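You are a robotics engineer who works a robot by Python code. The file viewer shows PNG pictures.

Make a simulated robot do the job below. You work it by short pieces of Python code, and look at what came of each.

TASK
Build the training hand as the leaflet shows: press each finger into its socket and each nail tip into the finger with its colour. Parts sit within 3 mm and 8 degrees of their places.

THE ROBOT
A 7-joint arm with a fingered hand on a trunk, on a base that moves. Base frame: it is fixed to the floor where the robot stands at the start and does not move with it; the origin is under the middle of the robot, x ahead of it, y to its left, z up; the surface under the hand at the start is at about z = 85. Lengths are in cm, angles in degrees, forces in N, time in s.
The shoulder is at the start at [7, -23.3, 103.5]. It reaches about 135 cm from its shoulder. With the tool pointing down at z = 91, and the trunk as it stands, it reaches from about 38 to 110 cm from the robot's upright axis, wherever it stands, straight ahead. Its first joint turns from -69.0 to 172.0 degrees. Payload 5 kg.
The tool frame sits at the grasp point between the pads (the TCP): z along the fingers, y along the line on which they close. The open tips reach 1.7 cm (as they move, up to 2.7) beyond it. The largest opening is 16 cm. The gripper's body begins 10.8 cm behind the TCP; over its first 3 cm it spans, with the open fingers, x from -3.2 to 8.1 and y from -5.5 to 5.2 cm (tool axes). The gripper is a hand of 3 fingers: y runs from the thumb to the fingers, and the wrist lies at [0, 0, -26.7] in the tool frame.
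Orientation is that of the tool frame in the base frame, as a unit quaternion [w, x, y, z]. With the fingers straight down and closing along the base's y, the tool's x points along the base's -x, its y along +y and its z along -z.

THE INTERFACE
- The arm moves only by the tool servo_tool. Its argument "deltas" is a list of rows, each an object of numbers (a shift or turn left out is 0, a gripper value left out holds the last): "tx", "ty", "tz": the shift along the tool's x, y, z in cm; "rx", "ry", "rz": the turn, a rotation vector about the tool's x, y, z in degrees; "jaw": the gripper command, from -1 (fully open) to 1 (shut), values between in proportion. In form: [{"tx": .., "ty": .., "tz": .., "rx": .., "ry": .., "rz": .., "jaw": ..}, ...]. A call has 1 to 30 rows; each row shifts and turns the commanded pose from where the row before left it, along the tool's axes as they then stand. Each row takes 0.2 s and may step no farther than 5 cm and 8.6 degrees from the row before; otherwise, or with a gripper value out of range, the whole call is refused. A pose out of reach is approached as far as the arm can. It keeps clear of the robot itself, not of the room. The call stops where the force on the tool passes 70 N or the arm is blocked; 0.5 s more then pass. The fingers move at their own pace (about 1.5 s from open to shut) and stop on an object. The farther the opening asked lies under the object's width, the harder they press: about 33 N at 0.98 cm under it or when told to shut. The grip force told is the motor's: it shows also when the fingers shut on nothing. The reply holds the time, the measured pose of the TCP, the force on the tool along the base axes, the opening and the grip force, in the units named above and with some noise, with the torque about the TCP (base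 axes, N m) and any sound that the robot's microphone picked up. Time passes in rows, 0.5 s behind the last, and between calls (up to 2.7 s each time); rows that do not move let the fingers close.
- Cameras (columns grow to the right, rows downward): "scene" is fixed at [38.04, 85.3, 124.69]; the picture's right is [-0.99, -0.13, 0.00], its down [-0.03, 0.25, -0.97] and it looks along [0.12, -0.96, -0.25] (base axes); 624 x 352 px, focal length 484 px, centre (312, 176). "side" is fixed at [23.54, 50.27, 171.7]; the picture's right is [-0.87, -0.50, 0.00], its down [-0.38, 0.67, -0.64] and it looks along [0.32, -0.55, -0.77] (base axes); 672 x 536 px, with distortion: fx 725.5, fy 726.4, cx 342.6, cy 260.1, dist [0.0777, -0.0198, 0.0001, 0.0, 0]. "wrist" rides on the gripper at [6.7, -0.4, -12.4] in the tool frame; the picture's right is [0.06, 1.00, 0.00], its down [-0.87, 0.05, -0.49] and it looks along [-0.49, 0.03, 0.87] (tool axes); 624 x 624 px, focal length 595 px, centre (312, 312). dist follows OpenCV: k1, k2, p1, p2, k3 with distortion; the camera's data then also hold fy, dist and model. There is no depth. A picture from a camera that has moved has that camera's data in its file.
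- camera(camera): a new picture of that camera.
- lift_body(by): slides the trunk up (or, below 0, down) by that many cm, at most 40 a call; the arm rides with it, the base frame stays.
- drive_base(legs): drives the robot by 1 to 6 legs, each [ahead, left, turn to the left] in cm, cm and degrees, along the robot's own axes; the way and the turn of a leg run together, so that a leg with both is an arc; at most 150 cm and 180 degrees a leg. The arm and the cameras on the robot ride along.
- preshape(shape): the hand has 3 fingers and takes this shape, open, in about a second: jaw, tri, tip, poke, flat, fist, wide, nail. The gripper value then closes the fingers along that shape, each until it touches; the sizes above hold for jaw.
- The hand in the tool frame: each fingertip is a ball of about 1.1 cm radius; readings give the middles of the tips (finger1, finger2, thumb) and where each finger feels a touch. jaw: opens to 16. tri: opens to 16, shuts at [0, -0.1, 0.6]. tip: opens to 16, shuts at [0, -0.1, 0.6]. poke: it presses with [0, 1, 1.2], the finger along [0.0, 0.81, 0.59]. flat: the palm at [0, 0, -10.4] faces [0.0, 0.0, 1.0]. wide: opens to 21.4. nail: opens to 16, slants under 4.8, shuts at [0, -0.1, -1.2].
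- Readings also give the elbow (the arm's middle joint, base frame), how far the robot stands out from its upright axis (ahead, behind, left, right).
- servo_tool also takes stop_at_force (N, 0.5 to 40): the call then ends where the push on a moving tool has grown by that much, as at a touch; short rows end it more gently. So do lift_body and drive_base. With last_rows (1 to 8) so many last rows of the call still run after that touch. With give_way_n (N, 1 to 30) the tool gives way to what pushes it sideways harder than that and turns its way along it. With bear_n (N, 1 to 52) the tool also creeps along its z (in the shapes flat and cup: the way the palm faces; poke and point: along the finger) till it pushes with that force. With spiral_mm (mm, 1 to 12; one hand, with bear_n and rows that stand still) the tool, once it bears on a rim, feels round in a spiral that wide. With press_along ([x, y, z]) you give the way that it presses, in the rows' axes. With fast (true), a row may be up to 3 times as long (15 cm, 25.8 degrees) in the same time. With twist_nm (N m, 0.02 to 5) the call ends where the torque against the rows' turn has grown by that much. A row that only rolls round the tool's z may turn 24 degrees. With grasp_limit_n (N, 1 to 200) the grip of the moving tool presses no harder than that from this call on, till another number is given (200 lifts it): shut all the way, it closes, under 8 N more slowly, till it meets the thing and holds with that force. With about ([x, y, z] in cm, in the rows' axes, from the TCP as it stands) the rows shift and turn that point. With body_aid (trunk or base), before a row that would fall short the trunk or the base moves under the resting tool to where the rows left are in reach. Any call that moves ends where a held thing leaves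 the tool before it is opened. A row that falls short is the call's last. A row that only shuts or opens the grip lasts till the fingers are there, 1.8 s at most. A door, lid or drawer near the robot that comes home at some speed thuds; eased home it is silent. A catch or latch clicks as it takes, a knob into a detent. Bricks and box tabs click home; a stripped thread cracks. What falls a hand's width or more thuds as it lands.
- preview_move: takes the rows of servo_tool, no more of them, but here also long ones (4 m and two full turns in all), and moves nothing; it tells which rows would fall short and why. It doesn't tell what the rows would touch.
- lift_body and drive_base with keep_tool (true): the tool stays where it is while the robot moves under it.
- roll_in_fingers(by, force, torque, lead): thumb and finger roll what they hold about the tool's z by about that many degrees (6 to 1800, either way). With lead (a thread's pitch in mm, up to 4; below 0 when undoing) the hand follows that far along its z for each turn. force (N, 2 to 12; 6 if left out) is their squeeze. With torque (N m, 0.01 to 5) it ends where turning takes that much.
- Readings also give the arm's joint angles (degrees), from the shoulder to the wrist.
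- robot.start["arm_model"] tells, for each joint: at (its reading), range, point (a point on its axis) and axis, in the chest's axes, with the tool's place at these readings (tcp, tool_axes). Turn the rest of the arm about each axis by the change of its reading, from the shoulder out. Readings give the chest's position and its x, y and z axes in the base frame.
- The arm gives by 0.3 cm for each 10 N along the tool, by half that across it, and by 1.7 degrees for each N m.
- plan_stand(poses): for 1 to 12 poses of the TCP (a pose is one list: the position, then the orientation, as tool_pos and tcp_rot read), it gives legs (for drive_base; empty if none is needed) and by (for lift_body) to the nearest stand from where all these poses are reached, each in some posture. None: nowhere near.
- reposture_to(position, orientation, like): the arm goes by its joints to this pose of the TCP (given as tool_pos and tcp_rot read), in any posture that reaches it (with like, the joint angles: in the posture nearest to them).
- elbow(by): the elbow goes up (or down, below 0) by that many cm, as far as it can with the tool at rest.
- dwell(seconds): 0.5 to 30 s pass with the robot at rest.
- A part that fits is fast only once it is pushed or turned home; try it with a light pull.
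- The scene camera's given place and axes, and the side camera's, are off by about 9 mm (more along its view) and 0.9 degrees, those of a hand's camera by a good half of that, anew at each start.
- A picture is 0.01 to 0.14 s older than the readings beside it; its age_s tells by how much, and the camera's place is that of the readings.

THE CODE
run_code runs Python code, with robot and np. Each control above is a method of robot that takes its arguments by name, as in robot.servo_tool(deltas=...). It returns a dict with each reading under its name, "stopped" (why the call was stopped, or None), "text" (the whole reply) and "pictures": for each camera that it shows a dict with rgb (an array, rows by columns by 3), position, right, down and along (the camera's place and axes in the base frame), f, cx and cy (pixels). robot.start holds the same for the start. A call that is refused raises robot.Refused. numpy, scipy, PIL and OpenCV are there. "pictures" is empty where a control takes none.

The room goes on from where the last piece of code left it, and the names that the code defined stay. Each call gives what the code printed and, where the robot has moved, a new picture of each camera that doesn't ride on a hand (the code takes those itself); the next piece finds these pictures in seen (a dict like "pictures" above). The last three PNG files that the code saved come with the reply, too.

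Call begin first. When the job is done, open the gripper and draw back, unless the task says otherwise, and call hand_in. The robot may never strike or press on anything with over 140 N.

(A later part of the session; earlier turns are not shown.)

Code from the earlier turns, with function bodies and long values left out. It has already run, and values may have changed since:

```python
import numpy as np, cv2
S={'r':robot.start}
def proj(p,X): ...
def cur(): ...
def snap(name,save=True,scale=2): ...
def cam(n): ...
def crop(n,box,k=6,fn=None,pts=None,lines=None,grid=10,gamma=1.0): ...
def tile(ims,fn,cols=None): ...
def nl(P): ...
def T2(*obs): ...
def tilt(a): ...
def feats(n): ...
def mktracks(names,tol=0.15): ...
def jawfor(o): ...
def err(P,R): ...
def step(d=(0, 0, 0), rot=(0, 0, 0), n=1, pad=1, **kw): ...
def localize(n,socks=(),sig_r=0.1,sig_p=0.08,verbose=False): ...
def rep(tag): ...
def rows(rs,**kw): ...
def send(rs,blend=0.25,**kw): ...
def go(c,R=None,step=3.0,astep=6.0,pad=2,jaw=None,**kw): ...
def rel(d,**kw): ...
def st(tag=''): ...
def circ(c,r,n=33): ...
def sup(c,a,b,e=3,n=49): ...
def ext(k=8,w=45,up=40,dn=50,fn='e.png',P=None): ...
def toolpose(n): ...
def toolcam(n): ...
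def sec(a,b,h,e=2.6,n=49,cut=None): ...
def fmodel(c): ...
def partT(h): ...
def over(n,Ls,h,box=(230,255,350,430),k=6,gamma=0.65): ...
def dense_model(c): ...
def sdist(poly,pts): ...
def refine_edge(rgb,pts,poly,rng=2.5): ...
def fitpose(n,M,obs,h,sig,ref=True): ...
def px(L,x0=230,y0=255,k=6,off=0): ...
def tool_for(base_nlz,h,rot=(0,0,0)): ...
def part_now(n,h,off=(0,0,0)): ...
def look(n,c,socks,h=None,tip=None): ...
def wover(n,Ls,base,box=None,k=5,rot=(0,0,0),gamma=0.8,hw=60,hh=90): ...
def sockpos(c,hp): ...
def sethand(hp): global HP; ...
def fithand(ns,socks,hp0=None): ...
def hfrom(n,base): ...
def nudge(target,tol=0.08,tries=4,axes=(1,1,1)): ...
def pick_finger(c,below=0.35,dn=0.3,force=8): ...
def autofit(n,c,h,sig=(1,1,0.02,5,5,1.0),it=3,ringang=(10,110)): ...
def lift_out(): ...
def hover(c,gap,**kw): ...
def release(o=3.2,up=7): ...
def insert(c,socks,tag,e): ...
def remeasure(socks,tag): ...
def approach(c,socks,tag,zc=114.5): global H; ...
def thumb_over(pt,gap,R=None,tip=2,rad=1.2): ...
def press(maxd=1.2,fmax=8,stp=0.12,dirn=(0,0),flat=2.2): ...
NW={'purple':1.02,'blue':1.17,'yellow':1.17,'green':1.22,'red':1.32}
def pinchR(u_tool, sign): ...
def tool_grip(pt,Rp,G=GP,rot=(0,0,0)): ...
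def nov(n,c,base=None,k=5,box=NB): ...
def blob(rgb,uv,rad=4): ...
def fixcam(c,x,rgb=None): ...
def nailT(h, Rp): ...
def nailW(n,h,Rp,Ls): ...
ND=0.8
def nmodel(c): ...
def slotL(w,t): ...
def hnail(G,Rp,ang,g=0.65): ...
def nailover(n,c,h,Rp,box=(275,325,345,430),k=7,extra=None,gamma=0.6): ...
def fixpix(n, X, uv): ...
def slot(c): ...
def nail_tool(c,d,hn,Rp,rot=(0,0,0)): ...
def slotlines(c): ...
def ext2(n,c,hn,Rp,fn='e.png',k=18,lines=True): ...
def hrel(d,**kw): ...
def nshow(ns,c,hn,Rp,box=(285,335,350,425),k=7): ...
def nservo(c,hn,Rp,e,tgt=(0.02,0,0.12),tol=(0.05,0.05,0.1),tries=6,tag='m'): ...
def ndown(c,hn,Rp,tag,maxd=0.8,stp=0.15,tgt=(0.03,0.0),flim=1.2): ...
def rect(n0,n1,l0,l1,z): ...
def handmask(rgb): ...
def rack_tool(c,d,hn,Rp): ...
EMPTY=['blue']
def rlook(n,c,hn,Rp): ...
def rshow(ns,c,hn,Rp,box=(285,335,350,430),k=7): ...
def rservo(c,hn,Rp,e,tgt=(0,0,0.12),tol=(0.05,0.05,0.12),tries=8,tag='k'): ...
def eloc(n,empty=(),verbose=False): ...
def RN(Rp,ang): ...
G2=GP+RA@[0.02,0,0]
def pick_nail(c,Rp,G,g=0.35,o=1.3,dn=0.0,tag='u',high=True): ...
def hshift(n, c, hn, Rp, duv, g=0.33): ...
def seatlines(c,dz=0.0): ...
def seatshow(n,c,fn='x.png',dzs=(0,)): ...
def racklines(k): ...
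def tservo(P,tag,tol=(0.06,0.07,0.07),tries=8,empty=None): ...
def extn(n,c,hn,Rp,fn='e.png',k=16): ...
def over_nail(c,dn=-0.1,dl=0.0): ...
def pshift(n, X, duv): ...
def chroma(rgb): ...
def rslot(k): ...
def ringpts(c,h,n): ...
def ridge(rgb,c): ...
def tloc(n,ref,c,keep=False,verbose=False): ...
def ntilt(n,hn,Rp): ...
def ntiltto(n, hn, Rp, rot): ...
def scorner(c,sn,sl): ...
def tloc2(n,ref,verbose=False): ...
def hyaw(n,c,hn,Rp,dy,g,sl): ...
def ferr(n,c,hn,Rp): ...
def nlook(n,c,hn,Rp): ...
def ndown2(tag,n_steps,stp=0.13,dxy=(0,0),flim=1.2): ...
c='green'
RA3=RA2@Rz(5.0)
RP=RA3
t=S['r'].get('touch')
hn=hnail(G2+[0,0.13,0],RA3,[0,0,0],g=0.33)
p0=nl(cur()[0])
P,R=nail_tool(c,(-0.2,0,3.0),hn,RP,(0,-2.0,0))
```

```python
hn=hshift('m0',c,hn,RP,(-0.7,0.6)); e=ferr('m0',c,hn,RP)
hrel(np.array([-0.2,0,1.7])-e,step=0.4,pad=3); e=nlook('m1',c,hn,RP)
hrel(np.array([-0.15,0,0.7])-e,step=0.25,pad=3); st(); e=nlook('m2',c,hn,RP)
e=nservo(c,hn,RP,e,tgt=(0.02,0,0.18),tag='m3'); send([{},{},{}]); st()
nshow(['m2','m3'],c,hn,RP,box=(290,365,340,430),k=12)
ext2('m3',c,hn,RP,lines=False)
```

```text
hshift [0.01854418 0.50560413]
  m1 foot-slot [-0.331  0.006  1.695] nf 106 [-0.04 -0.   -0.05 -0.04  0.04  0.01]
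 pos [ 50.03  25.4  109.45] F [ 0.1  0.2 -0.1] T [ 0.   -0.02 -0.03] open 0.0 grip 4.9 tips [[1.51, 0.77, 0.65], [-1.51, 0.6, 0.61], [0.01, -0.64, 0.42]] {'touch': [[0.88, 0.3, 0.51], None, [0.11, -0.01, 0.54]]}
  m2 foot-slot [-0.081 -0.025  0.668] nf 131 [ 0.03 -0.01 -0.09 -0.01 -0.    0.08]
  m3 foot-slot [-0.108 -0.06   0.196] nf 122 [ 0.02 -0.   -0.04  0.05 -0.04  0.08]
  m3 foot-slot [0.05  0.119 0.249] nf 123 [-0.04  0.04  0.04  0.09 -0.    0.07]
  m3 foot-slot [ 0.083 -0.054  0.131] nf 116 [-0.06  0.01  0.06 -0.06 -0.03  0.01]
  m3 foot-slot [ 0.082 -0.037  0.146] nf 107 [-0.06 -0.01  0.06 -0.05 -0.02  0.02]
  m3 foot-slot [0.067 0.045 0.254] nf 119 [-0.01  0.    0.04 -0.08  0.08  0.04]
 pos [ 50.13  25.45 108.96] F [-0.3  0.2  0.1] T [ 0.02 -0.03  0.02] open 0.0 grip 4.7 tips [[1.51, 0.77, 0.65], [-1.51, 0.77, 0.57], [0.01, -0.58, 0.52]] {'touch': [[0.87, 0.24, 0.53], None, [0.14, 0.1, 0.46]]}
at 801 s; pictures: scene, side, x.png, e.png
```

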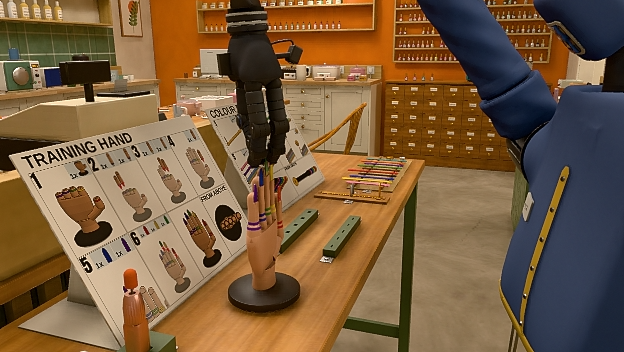

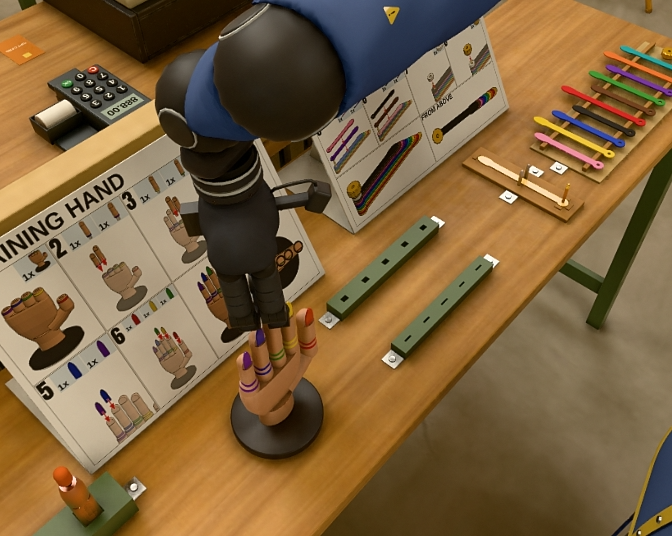

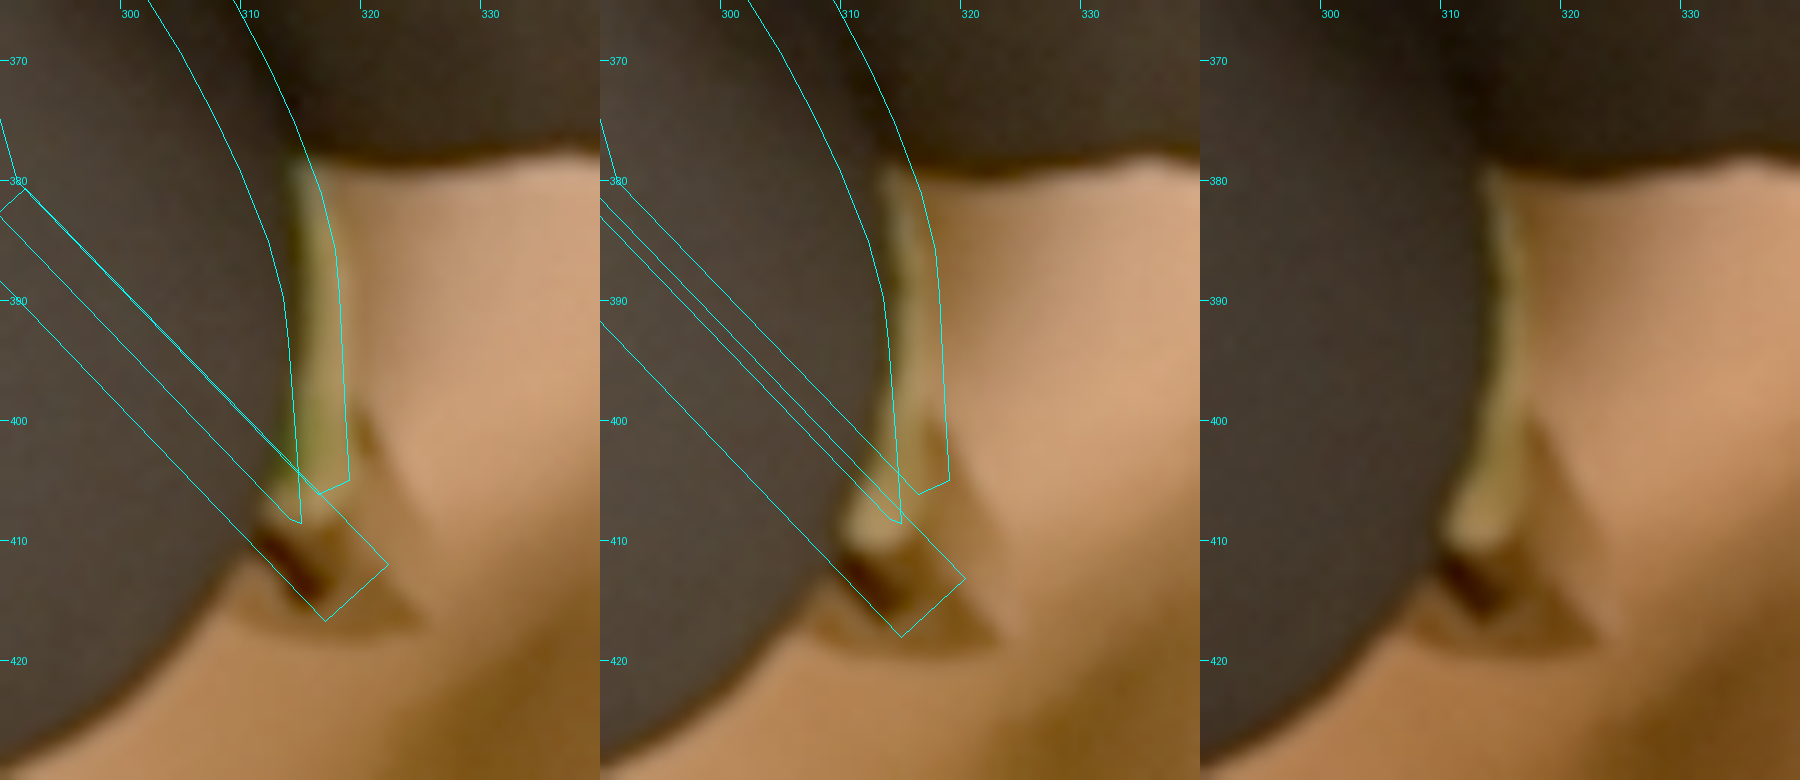

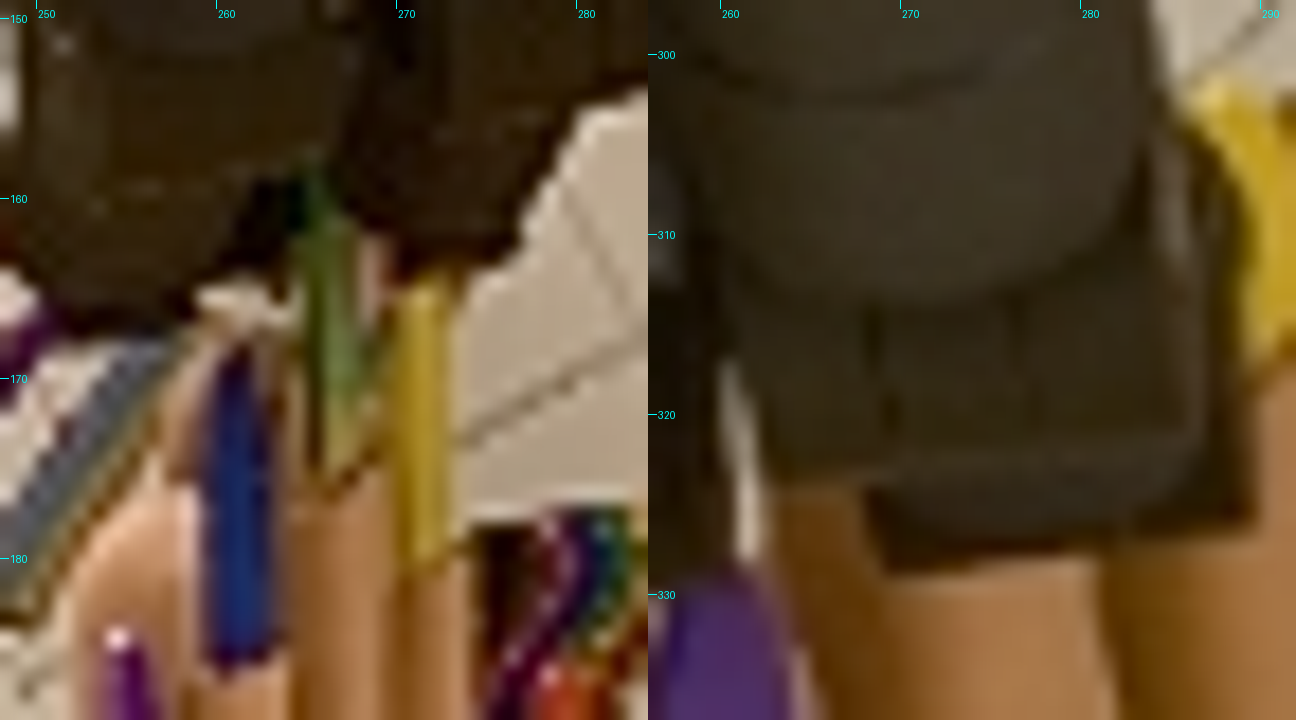

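```python
hrel((-0.04,-0.01,-0.05),pad=3)
ns,e=ndown(c,hn,RP,'d',maxd=0.48,stp=0.12,tgt=(0.0,0.02))
nshow(ns,c,hn,RP,box=(295,370,335,425),k=10)
ext2(ns[-1],c,hn,RP,lines=False)
```

```text
pos [ 49.92  25.42 108.86] F [-0.4 -0.3  0.1] T [0.01 0.   0.01] open 0.0 grip 4.7 tips [[1.51, 0.77, 0.65], [-1.51, 0.77, 0.57], [0.01, -0.58, 0.52]] {'touch': [[0.95, 0.14, 0.54], None, [0.12, 0.06, 0.5]]}
  d0 foot-slot [-0.102 -0.022  0.069] nf 118 [-0.01 -0.08  0.02  0.02  0.07  0.07]
 pos [ 49.91  25.47 108.76] F [-0.3 -0.2  0.9] T [-0.01  0.01  0.01] open 0.0 grip 4.8 tips [[1.51, 0.77, 0.65], [-1.51, 0.77, 0.57], [0.03, -0.45, 0.48]] {'touch': [[0.87, 0.27, 0.55], None, [0.12, 0.04, 0.43]]}
  d1 foot-slot [-0.101  0.02  -0.035] nf 121 [ 0.02  0.07  0.06 -0.01  0.03  0.06]
 pos [ 50.04  25.4  108.75] F [0.1 0.5 2.5] T [-0.03  0.04 -0.01] open 0.0 grip 4.6 tips [[1.51, 0.77, 0.65], [-1.51, 0.77, 0.57], [0.03, -0.45, 0.48]] {'touch': [[0.85, 0.17, 0.68], None, [0.1, 0.13, 0.53]]}
  d2 foot-slot [-0.005  0.005 -0.095] nf 117 [-0.04  0.08  0.03  0.08 -0.03  0.1 ]
at 805 s; pictures: scene, side, x.png, e.png
```

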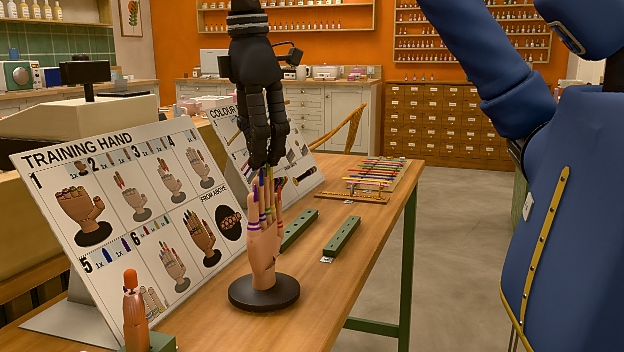

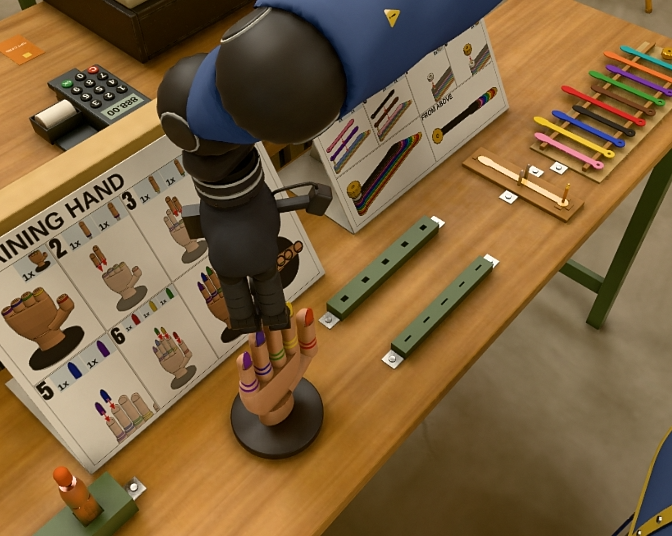

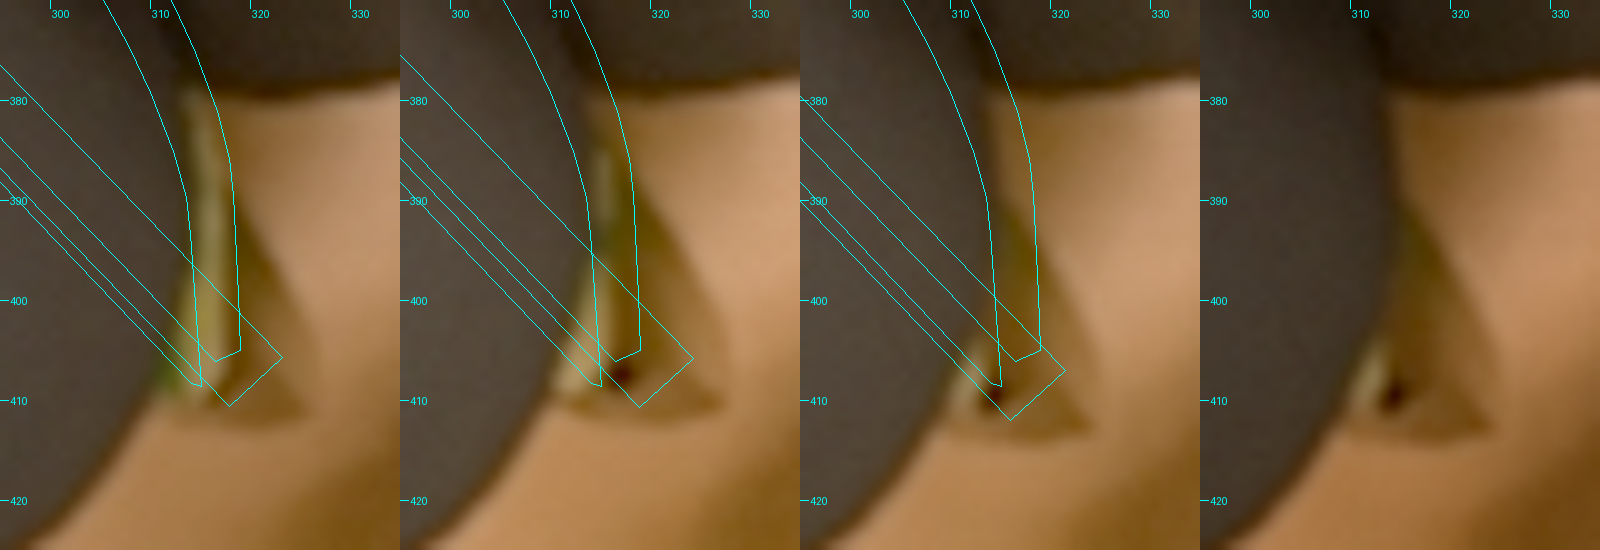

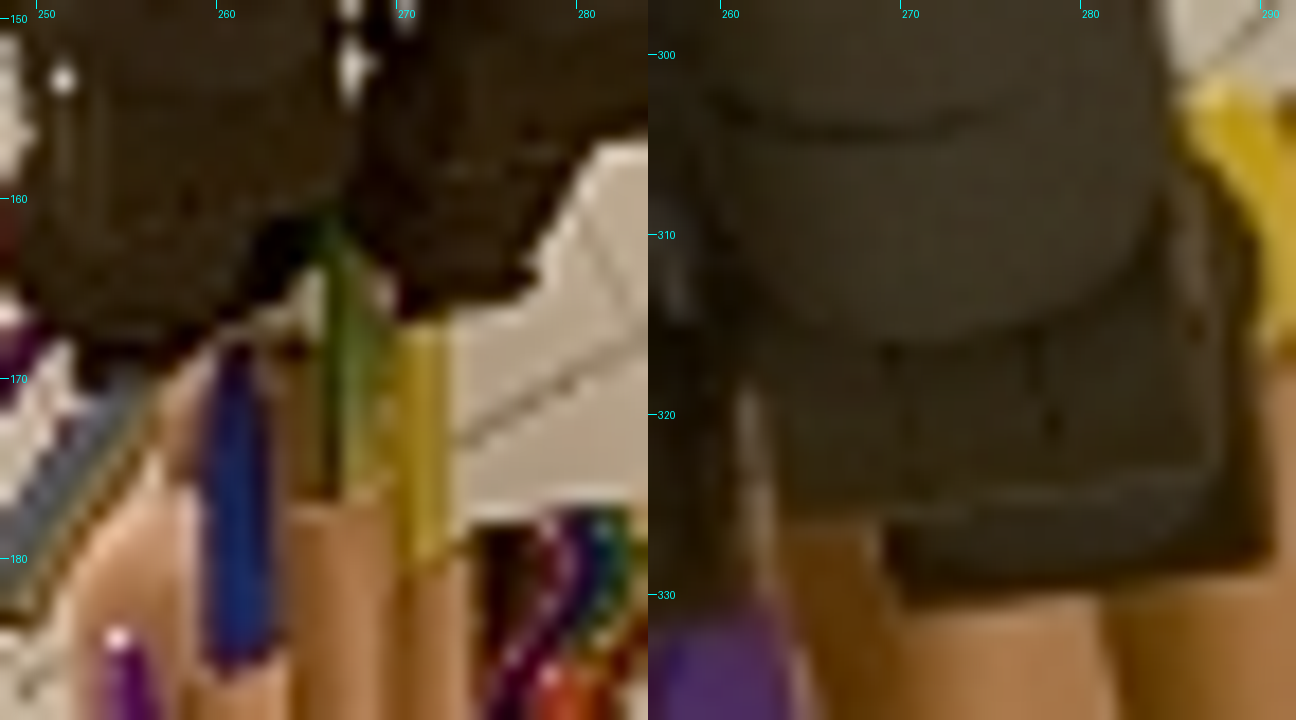

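```python
hrel((-0.05,0,0.45),step=0.12,pad=4); st(); e=nlook('m4',c,hn,RP)
nshow(['d2','m4'],c,hn,RP,box=(275,335,340,430),k=9)
ext2('m4',c,hn,RP,lines=True)
```

```text
pos [ 49.89  25.47 109.07] F [-0.   0.2 -0.3] T [-0.02  0.02 -0.05] open 0.0 grip 4.6 tips [[1.51, 0.77, 0.65], [-1.51, 0.77, 0.57], [0.03, -0.45, 0.48]] {'touch': [[0.91, 0.24, 0.55], None, [0.07, 0.17, 0.55]]}
  m4 foot-slot [-0.072  0.032  0.239] nf 105 [ 0.03 -0.05 -0.04 -0.01  0.12  0.14]
at 807 s; pictures: scene, side, x.png, e.png
```

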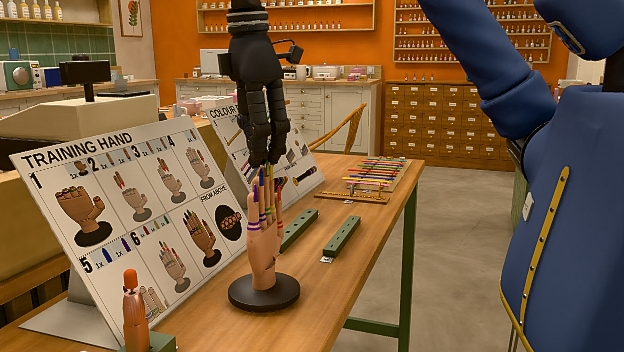

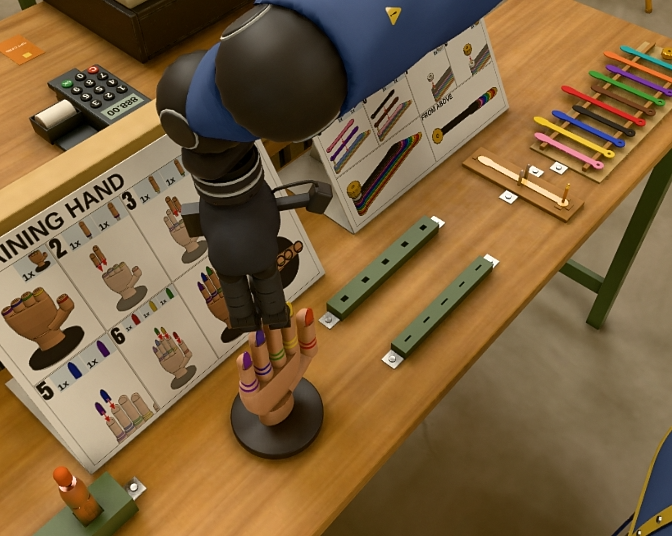

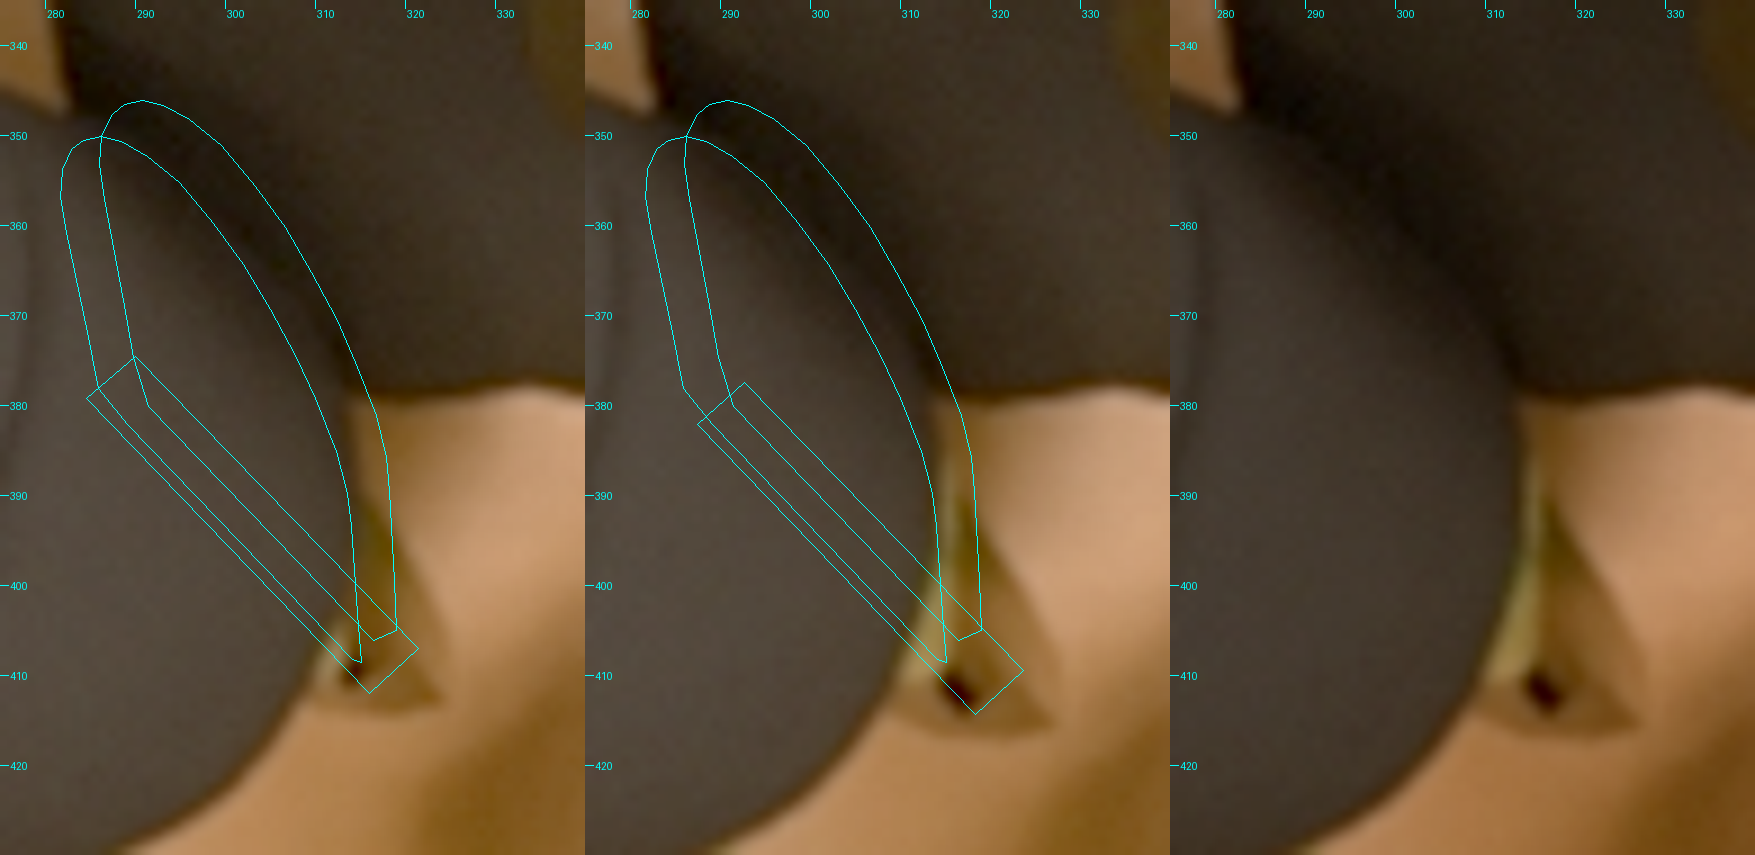

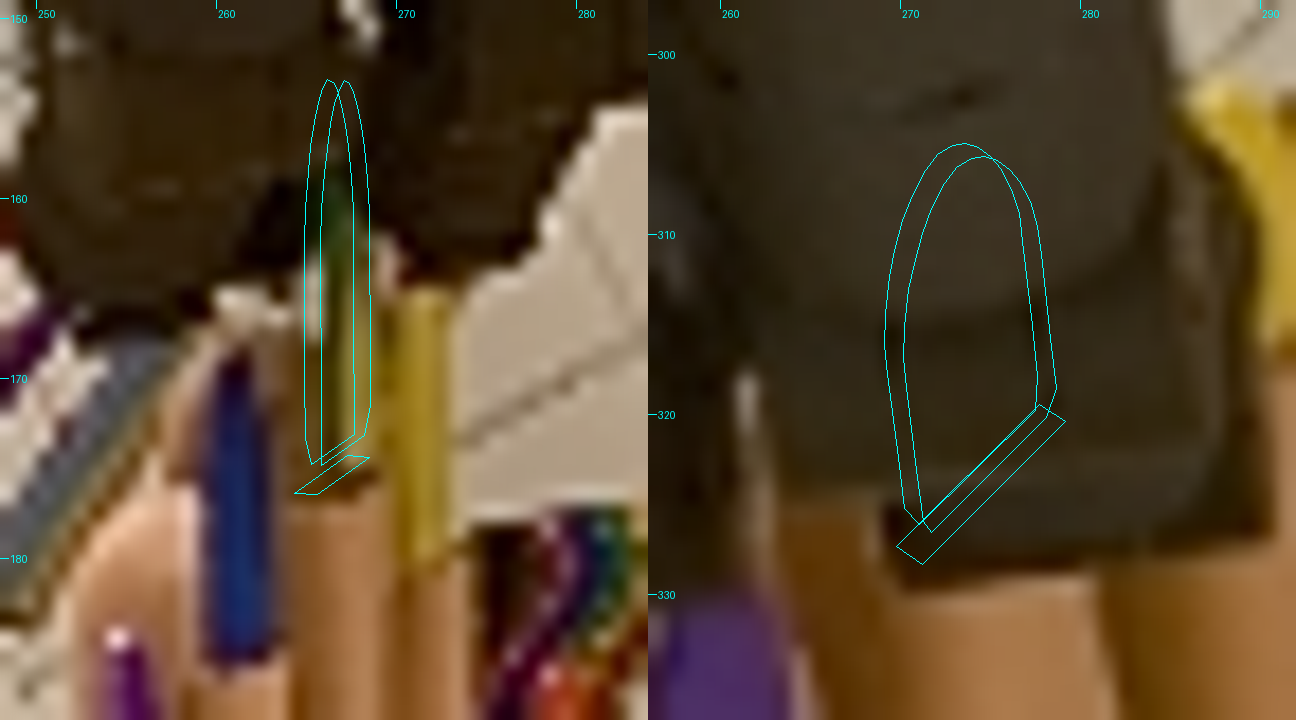

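```python
hn0=hn.copy()
cor=lambda h:proj(cam('m4'),nailW('m4',h,RP,[np.array([[0,-NW[c]/2,-ND]])])[0][0])
h2=hnail(G2+[0,0.17,0],RA3,hn[3:]+[0,0,1.5],g=0.33)
hn=hshift('m4',c,h2,RP,cor(hn0)+[-3.6,3.7]-cor(h2)); print(ferr('m4',c,hn,RP),ntilt('m4',hn,RP))
hrel((0,0,0.2),pad=2); snap('m5',False); localize('m5')
ntiltto('m5',hn,RP,(0,-3.5,0)); st(); e=nlook('m5',c,hn,RP); print(ntilt('m5',hn,RP))
e=nservo(c,hn,RP,e,tgt=(-0.08,0,0.35),tol=(0.06,0.05,0.12),tag='m6')
nshow(['m4','m6'],c,hn,RP,box=(290,365,340,430),k=12)
ext2('m6',c,hn,RP,lines=True)
```

```text
hshift [-0.7307839  2.657893 ]
[-0.23673368  0.0209634   0.23957998] [-1.   1.2  1.4]
 pos [ 49.81  25.37 109.38] F [-0.3  0.2 -0. ] T [-0.    0.01 -0.03] open 0.0 grip 5.3 tips [[1.51, 0.77, 0.65], [-1.51, 0.77, 0.57], [0.03, -0.45, 0.48]] {'touch': [[0.85, 0.16, 0.61], None, [0.09, 0.08, 0.48]]}
  m5 foot-slot [-0.153  0.01   0.483] nf 114 [-0.03 -0.07 -0.04 -0.09  0.01 -0.01]
[ 0.4 -3.6 -0.1]
  m6 foot-slot [-0.169 -0.     0.379] nf 109 [ 0.13  0.06  0.04  0.18 -0.1  -0.06]
  m6 foot-slot [-0.169  0.009  0.402] nf 110 [ 0.11  0.05  0.07  0.19 -0.09 -0.05]
  m6 foot-slot [-0.029 -0.028  0.279] nf 103 [ 0.04 -0.05  0.08 -0.01  0.08 -0.04]
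at 811 s; pictures: scene, side, x.png, e.png
```

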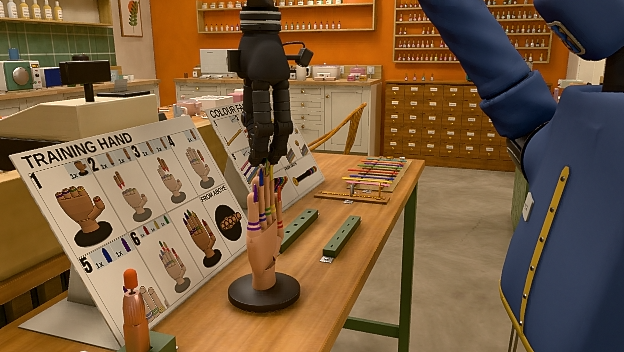

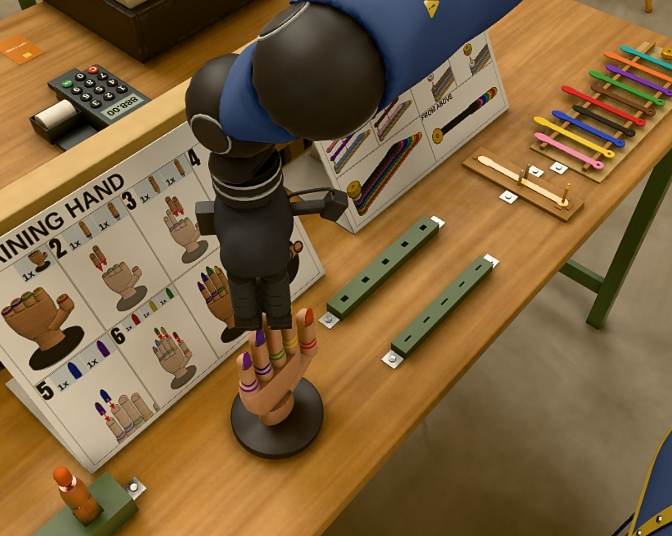

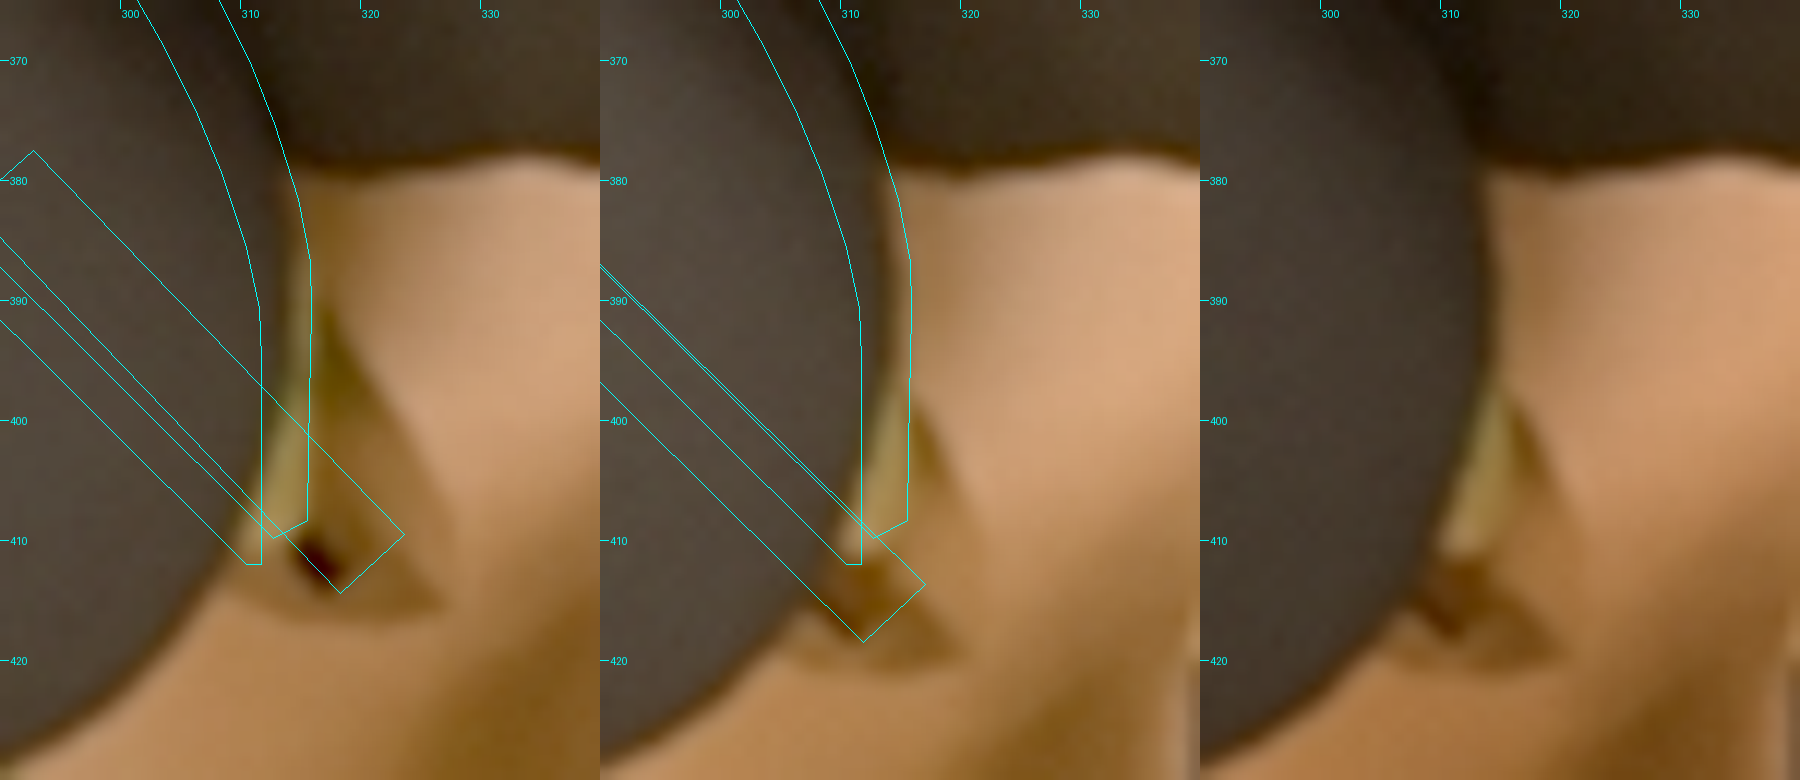

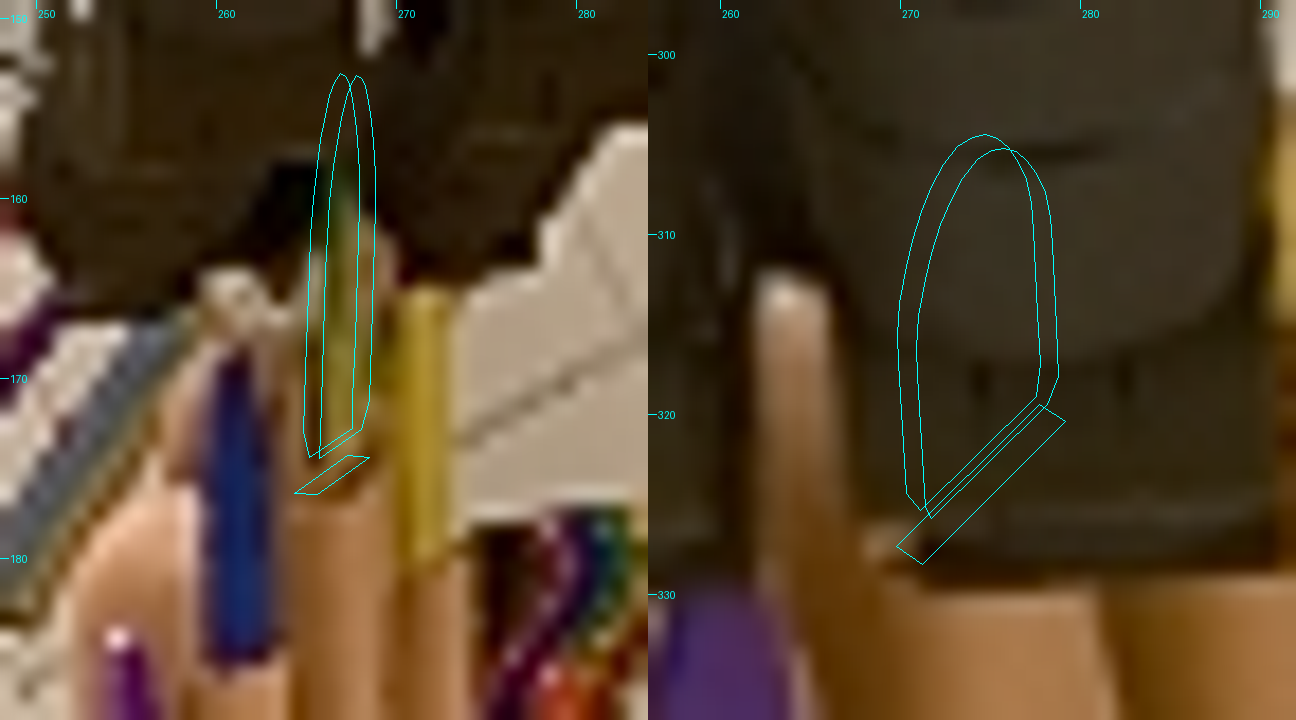

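```python
ns=[]
for i in range(10):
    dn=np.clip((0.07-e[0])*0.6,-0.03,0.07); dl=np.clip((0.0-e[1])*0.5,-0.04,0.04)
    dz=-0.1 if (e[0]>0.0 or e[2]>0.25 or e[2]<-0.12) else 0
    hrel((dn,dl,dz),pad=4); st(); n='f%d'%i; e=nlook(n,c,hn,RP); ns.append(n)
    if np.linalg.norm(S['r']['mean force'])>0.9 or e[2]<-0.25: break
nshow(ns[-5:],c,hn,RP,box=(295,375,330,425),k=9)
ext2(ns[-1],c,hn,RP,lines=False)
```

```text
pos [ 50.06  25.34 109.01] F [-0.2 -0.2  0.1] T [ 0.02  0.02 -0.02] open 0.0 grip 5.5 tips [[1.51, 0.77, 0.65], [-1.51, 0.77, 0.57], [0.03, -0.45, 0.48]] {'touch': [[0.91, 0.2, 0.63], None, [0.11, 0.02, 0.43]]}
  f0 foot-slot [ 0.034 -0.005  0.168] nf 122 [-0.01  0.01  0.04  0.07 -0.02  0.06]
 pos [ 50.05  25.33 109.02] F [-0.1 -0.1 -0. ] T [-0.02  0.01  0.02] open 0.0 grip 4.7 tips [[1.51, 0.81, 0.62], [-1.51, 0.77, 0.57], [-0.01, -0.49, 0.44]] {'touch': [[0.86, 0.23, 0.58], None, [0.01, 0.18, 0.39]]}
  f1 foot-slot [ 0.046 -0.032  0.093] nf 104 [ 0.1  -0.04 -0.02  0.02  0.07  0.05]
 pos [ 50.    25.43 108.81] F [-0.5  0.2  0.1] T [0.02 0.01 0.02] open 0.0 grip 4.4 tips [[1.51, 0.81, 0.62], [-1.51, 0.77, 0.57], [-0.01, -0.49, 0.44]] {'touch': [[0.89, 0.21, 0.61], None, [0.05, 0.04, 0.5]]}
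  f2 foot-slot [ 0.022  0.038 -0.014] nf 108 [ 0.01 -0.    0.01  0.   -0.04  0.1 ]
 pos [ 49.95  25.3  108.68] F [-0.1  0.1 -0.1] T [-0.03 -0.05  0.  ] open 0.0 grip 5.0 tips [[1.51, 0.81, 0.62], [-1.51, 0.77, 0.57], [-0.01, -0.49, 0.44]] {'touch': [[0.99, 0.22, 0.59], None, [-0.06, 0.08, 0.49]]}
  f3 foot-slot [ 0.039  0.021 -0.118] nf 104 [-0.1  -0.05  0.04 -0.1  -0.01  0.07]
 pos [ 49.95  25.28 108.67] F [-0.2 -0.3 -0.2] T [-0.01 -0.   -0.01] open 0.0 grip 5.6 tips [[1.51, 0.81, 0.62], [-1.51, 0.77, 0.57], [-0.01, -0.49, 0.44]] {'touch': [[0.95, 0.18, 0.61], None, [0.04, 0.12, 0.39]]}
  f4 foot-slot [ 0.034 -0.008 -0.217] nf 108 [-0.04 -0.01  0.02 -0.07 -0.04  0.01]
 pos [ 50.07  25.38 108.57] F [-0.  -0.2 -0.2] T [-0.02 -0.01  0.  ] open 0.0 grip 5.0 tips [[1.51, 0.81, 0.62], [-1.51, 0.77, 0.57], [-0.01, -0.49, 0.44]] {'touch': [[0.97, 0.21, 0.63], None, [-0.06, 0.12, 0.52]]}
  f5 foot-slot [ 0.137 -0.02  -0.337] nf 113 [ 0.01 -0.05 -0.    0.03  0.05  0.03]
at 818 s; pictures: scene, side, x.png, e.png
```

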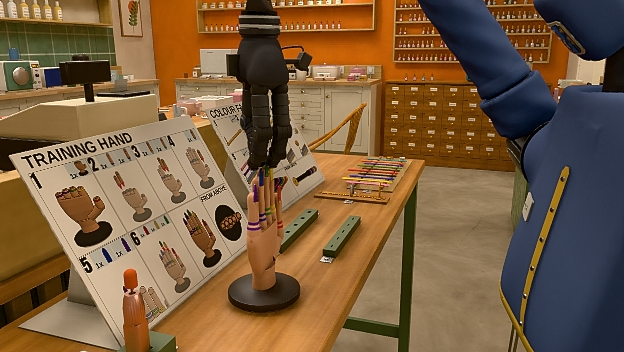

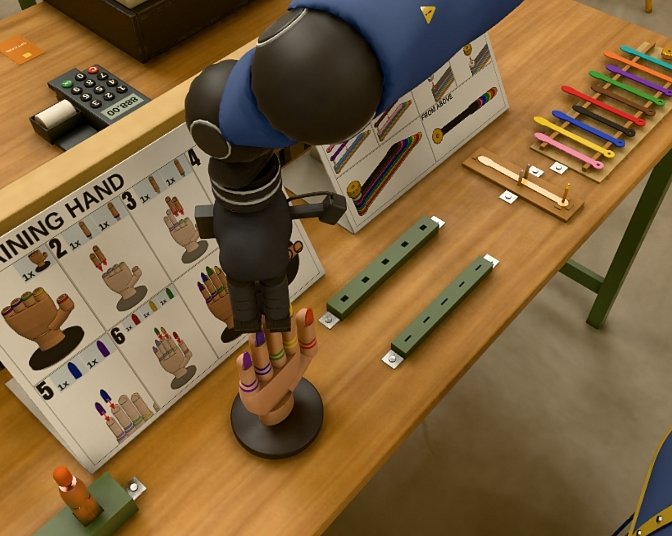

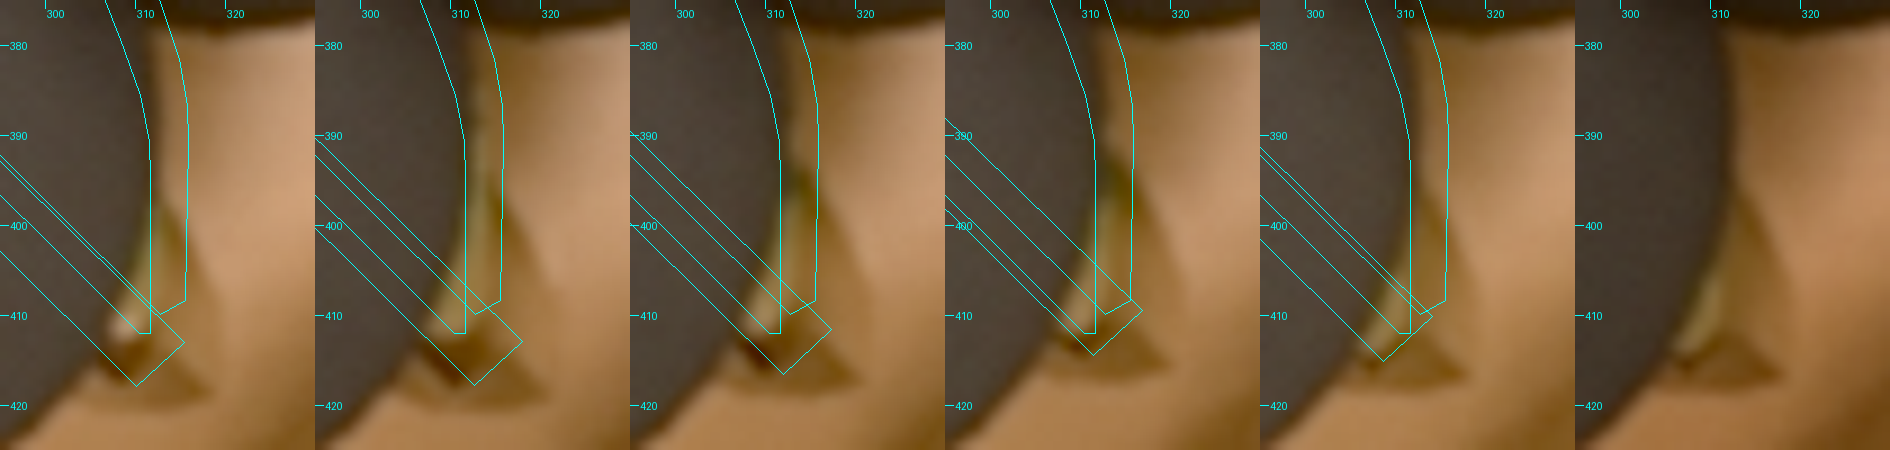

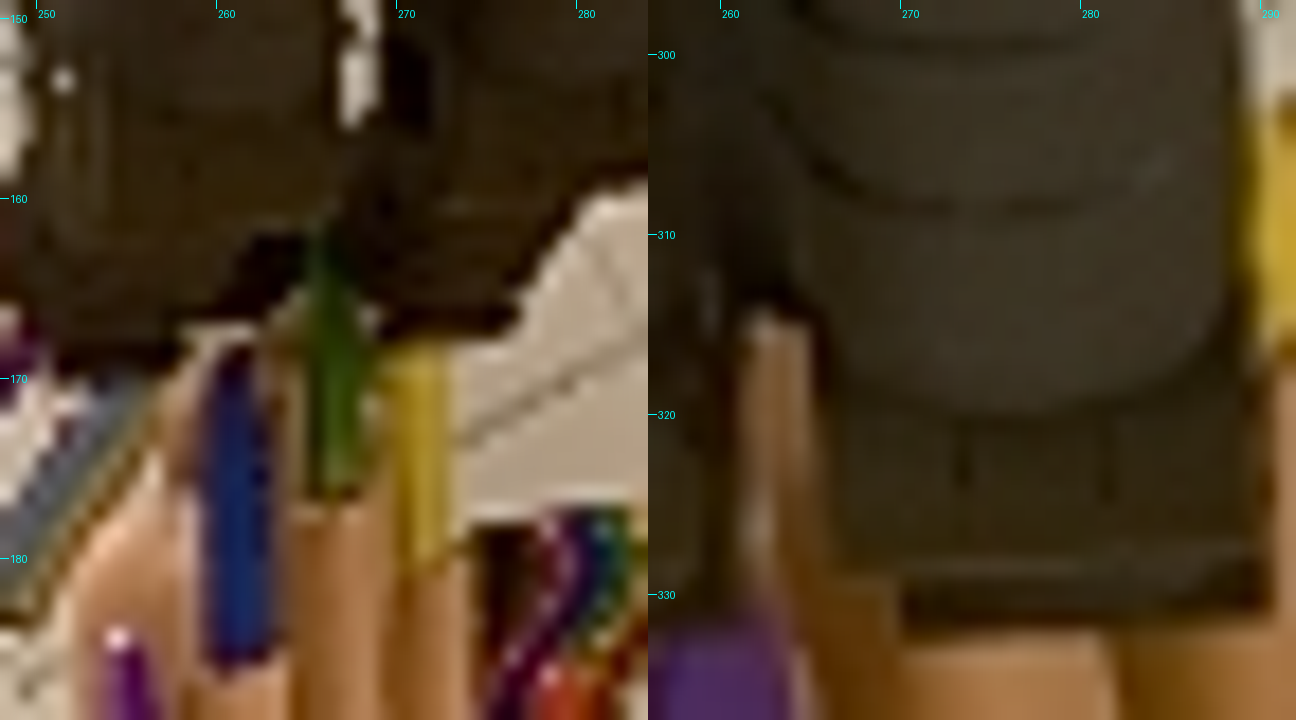

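```python
hrel((-0.02,0,-0.1),pad=4); st(); e=nlook('f6',c,hn,RP)
if np.linalg.norm(S['r']['mean force'])>1.0: hrel((0,0,0.05),pad=4); st()
send([{'jaw':jawfor(0.34)},{},{},{}]); st(); e=nlook('f7',c,hn,RP)
nshow(['f6','f7'],c,hn,RP,box=(270,330,350,430),k=7)
ext2('f7',c,hn,RP,lines=False)
```

```text
pos [ 50.04  25.24 108.41] F [-0.1  0.   0.3] T [-0.07  0.    0.01] open 0.0 grip 5.1 tips [[1.51, 0.81, 0.62], [-1.51, 0.77, 0.57], [-0.01, -0.49, 0.44]] {'touch': [[0.83, 0.21, 0.6], None, [-0.02, 0.12, 0.51]]}
  f6 foot-slot [ 0.142 -0.004 -0.381] nf 107 [-0.03  0.09  0.09  0.02 -0.1  -0.06]
 pos [ 50.06  25.24 108.4 ] F [ 0.2 -0.2 -0. ] T [-0.01 -0.03  0.  ] open 0.37 grip 0.1 tips [[1.47, 1.18, 0.51], [-1.51, 1.17, 0.59], [-0.07, -1.26, 0.48]] {'touch': [None, [-0.97, 1.88, 1.31], None]}
  f7 foot-slot [ 0.154 -0.012 -0.395] nf 139 [-0.01  0.08  0.1   0.01 -0.12 -0.06]
at 821 s; pictures: scene, side, x.png, e.png
```

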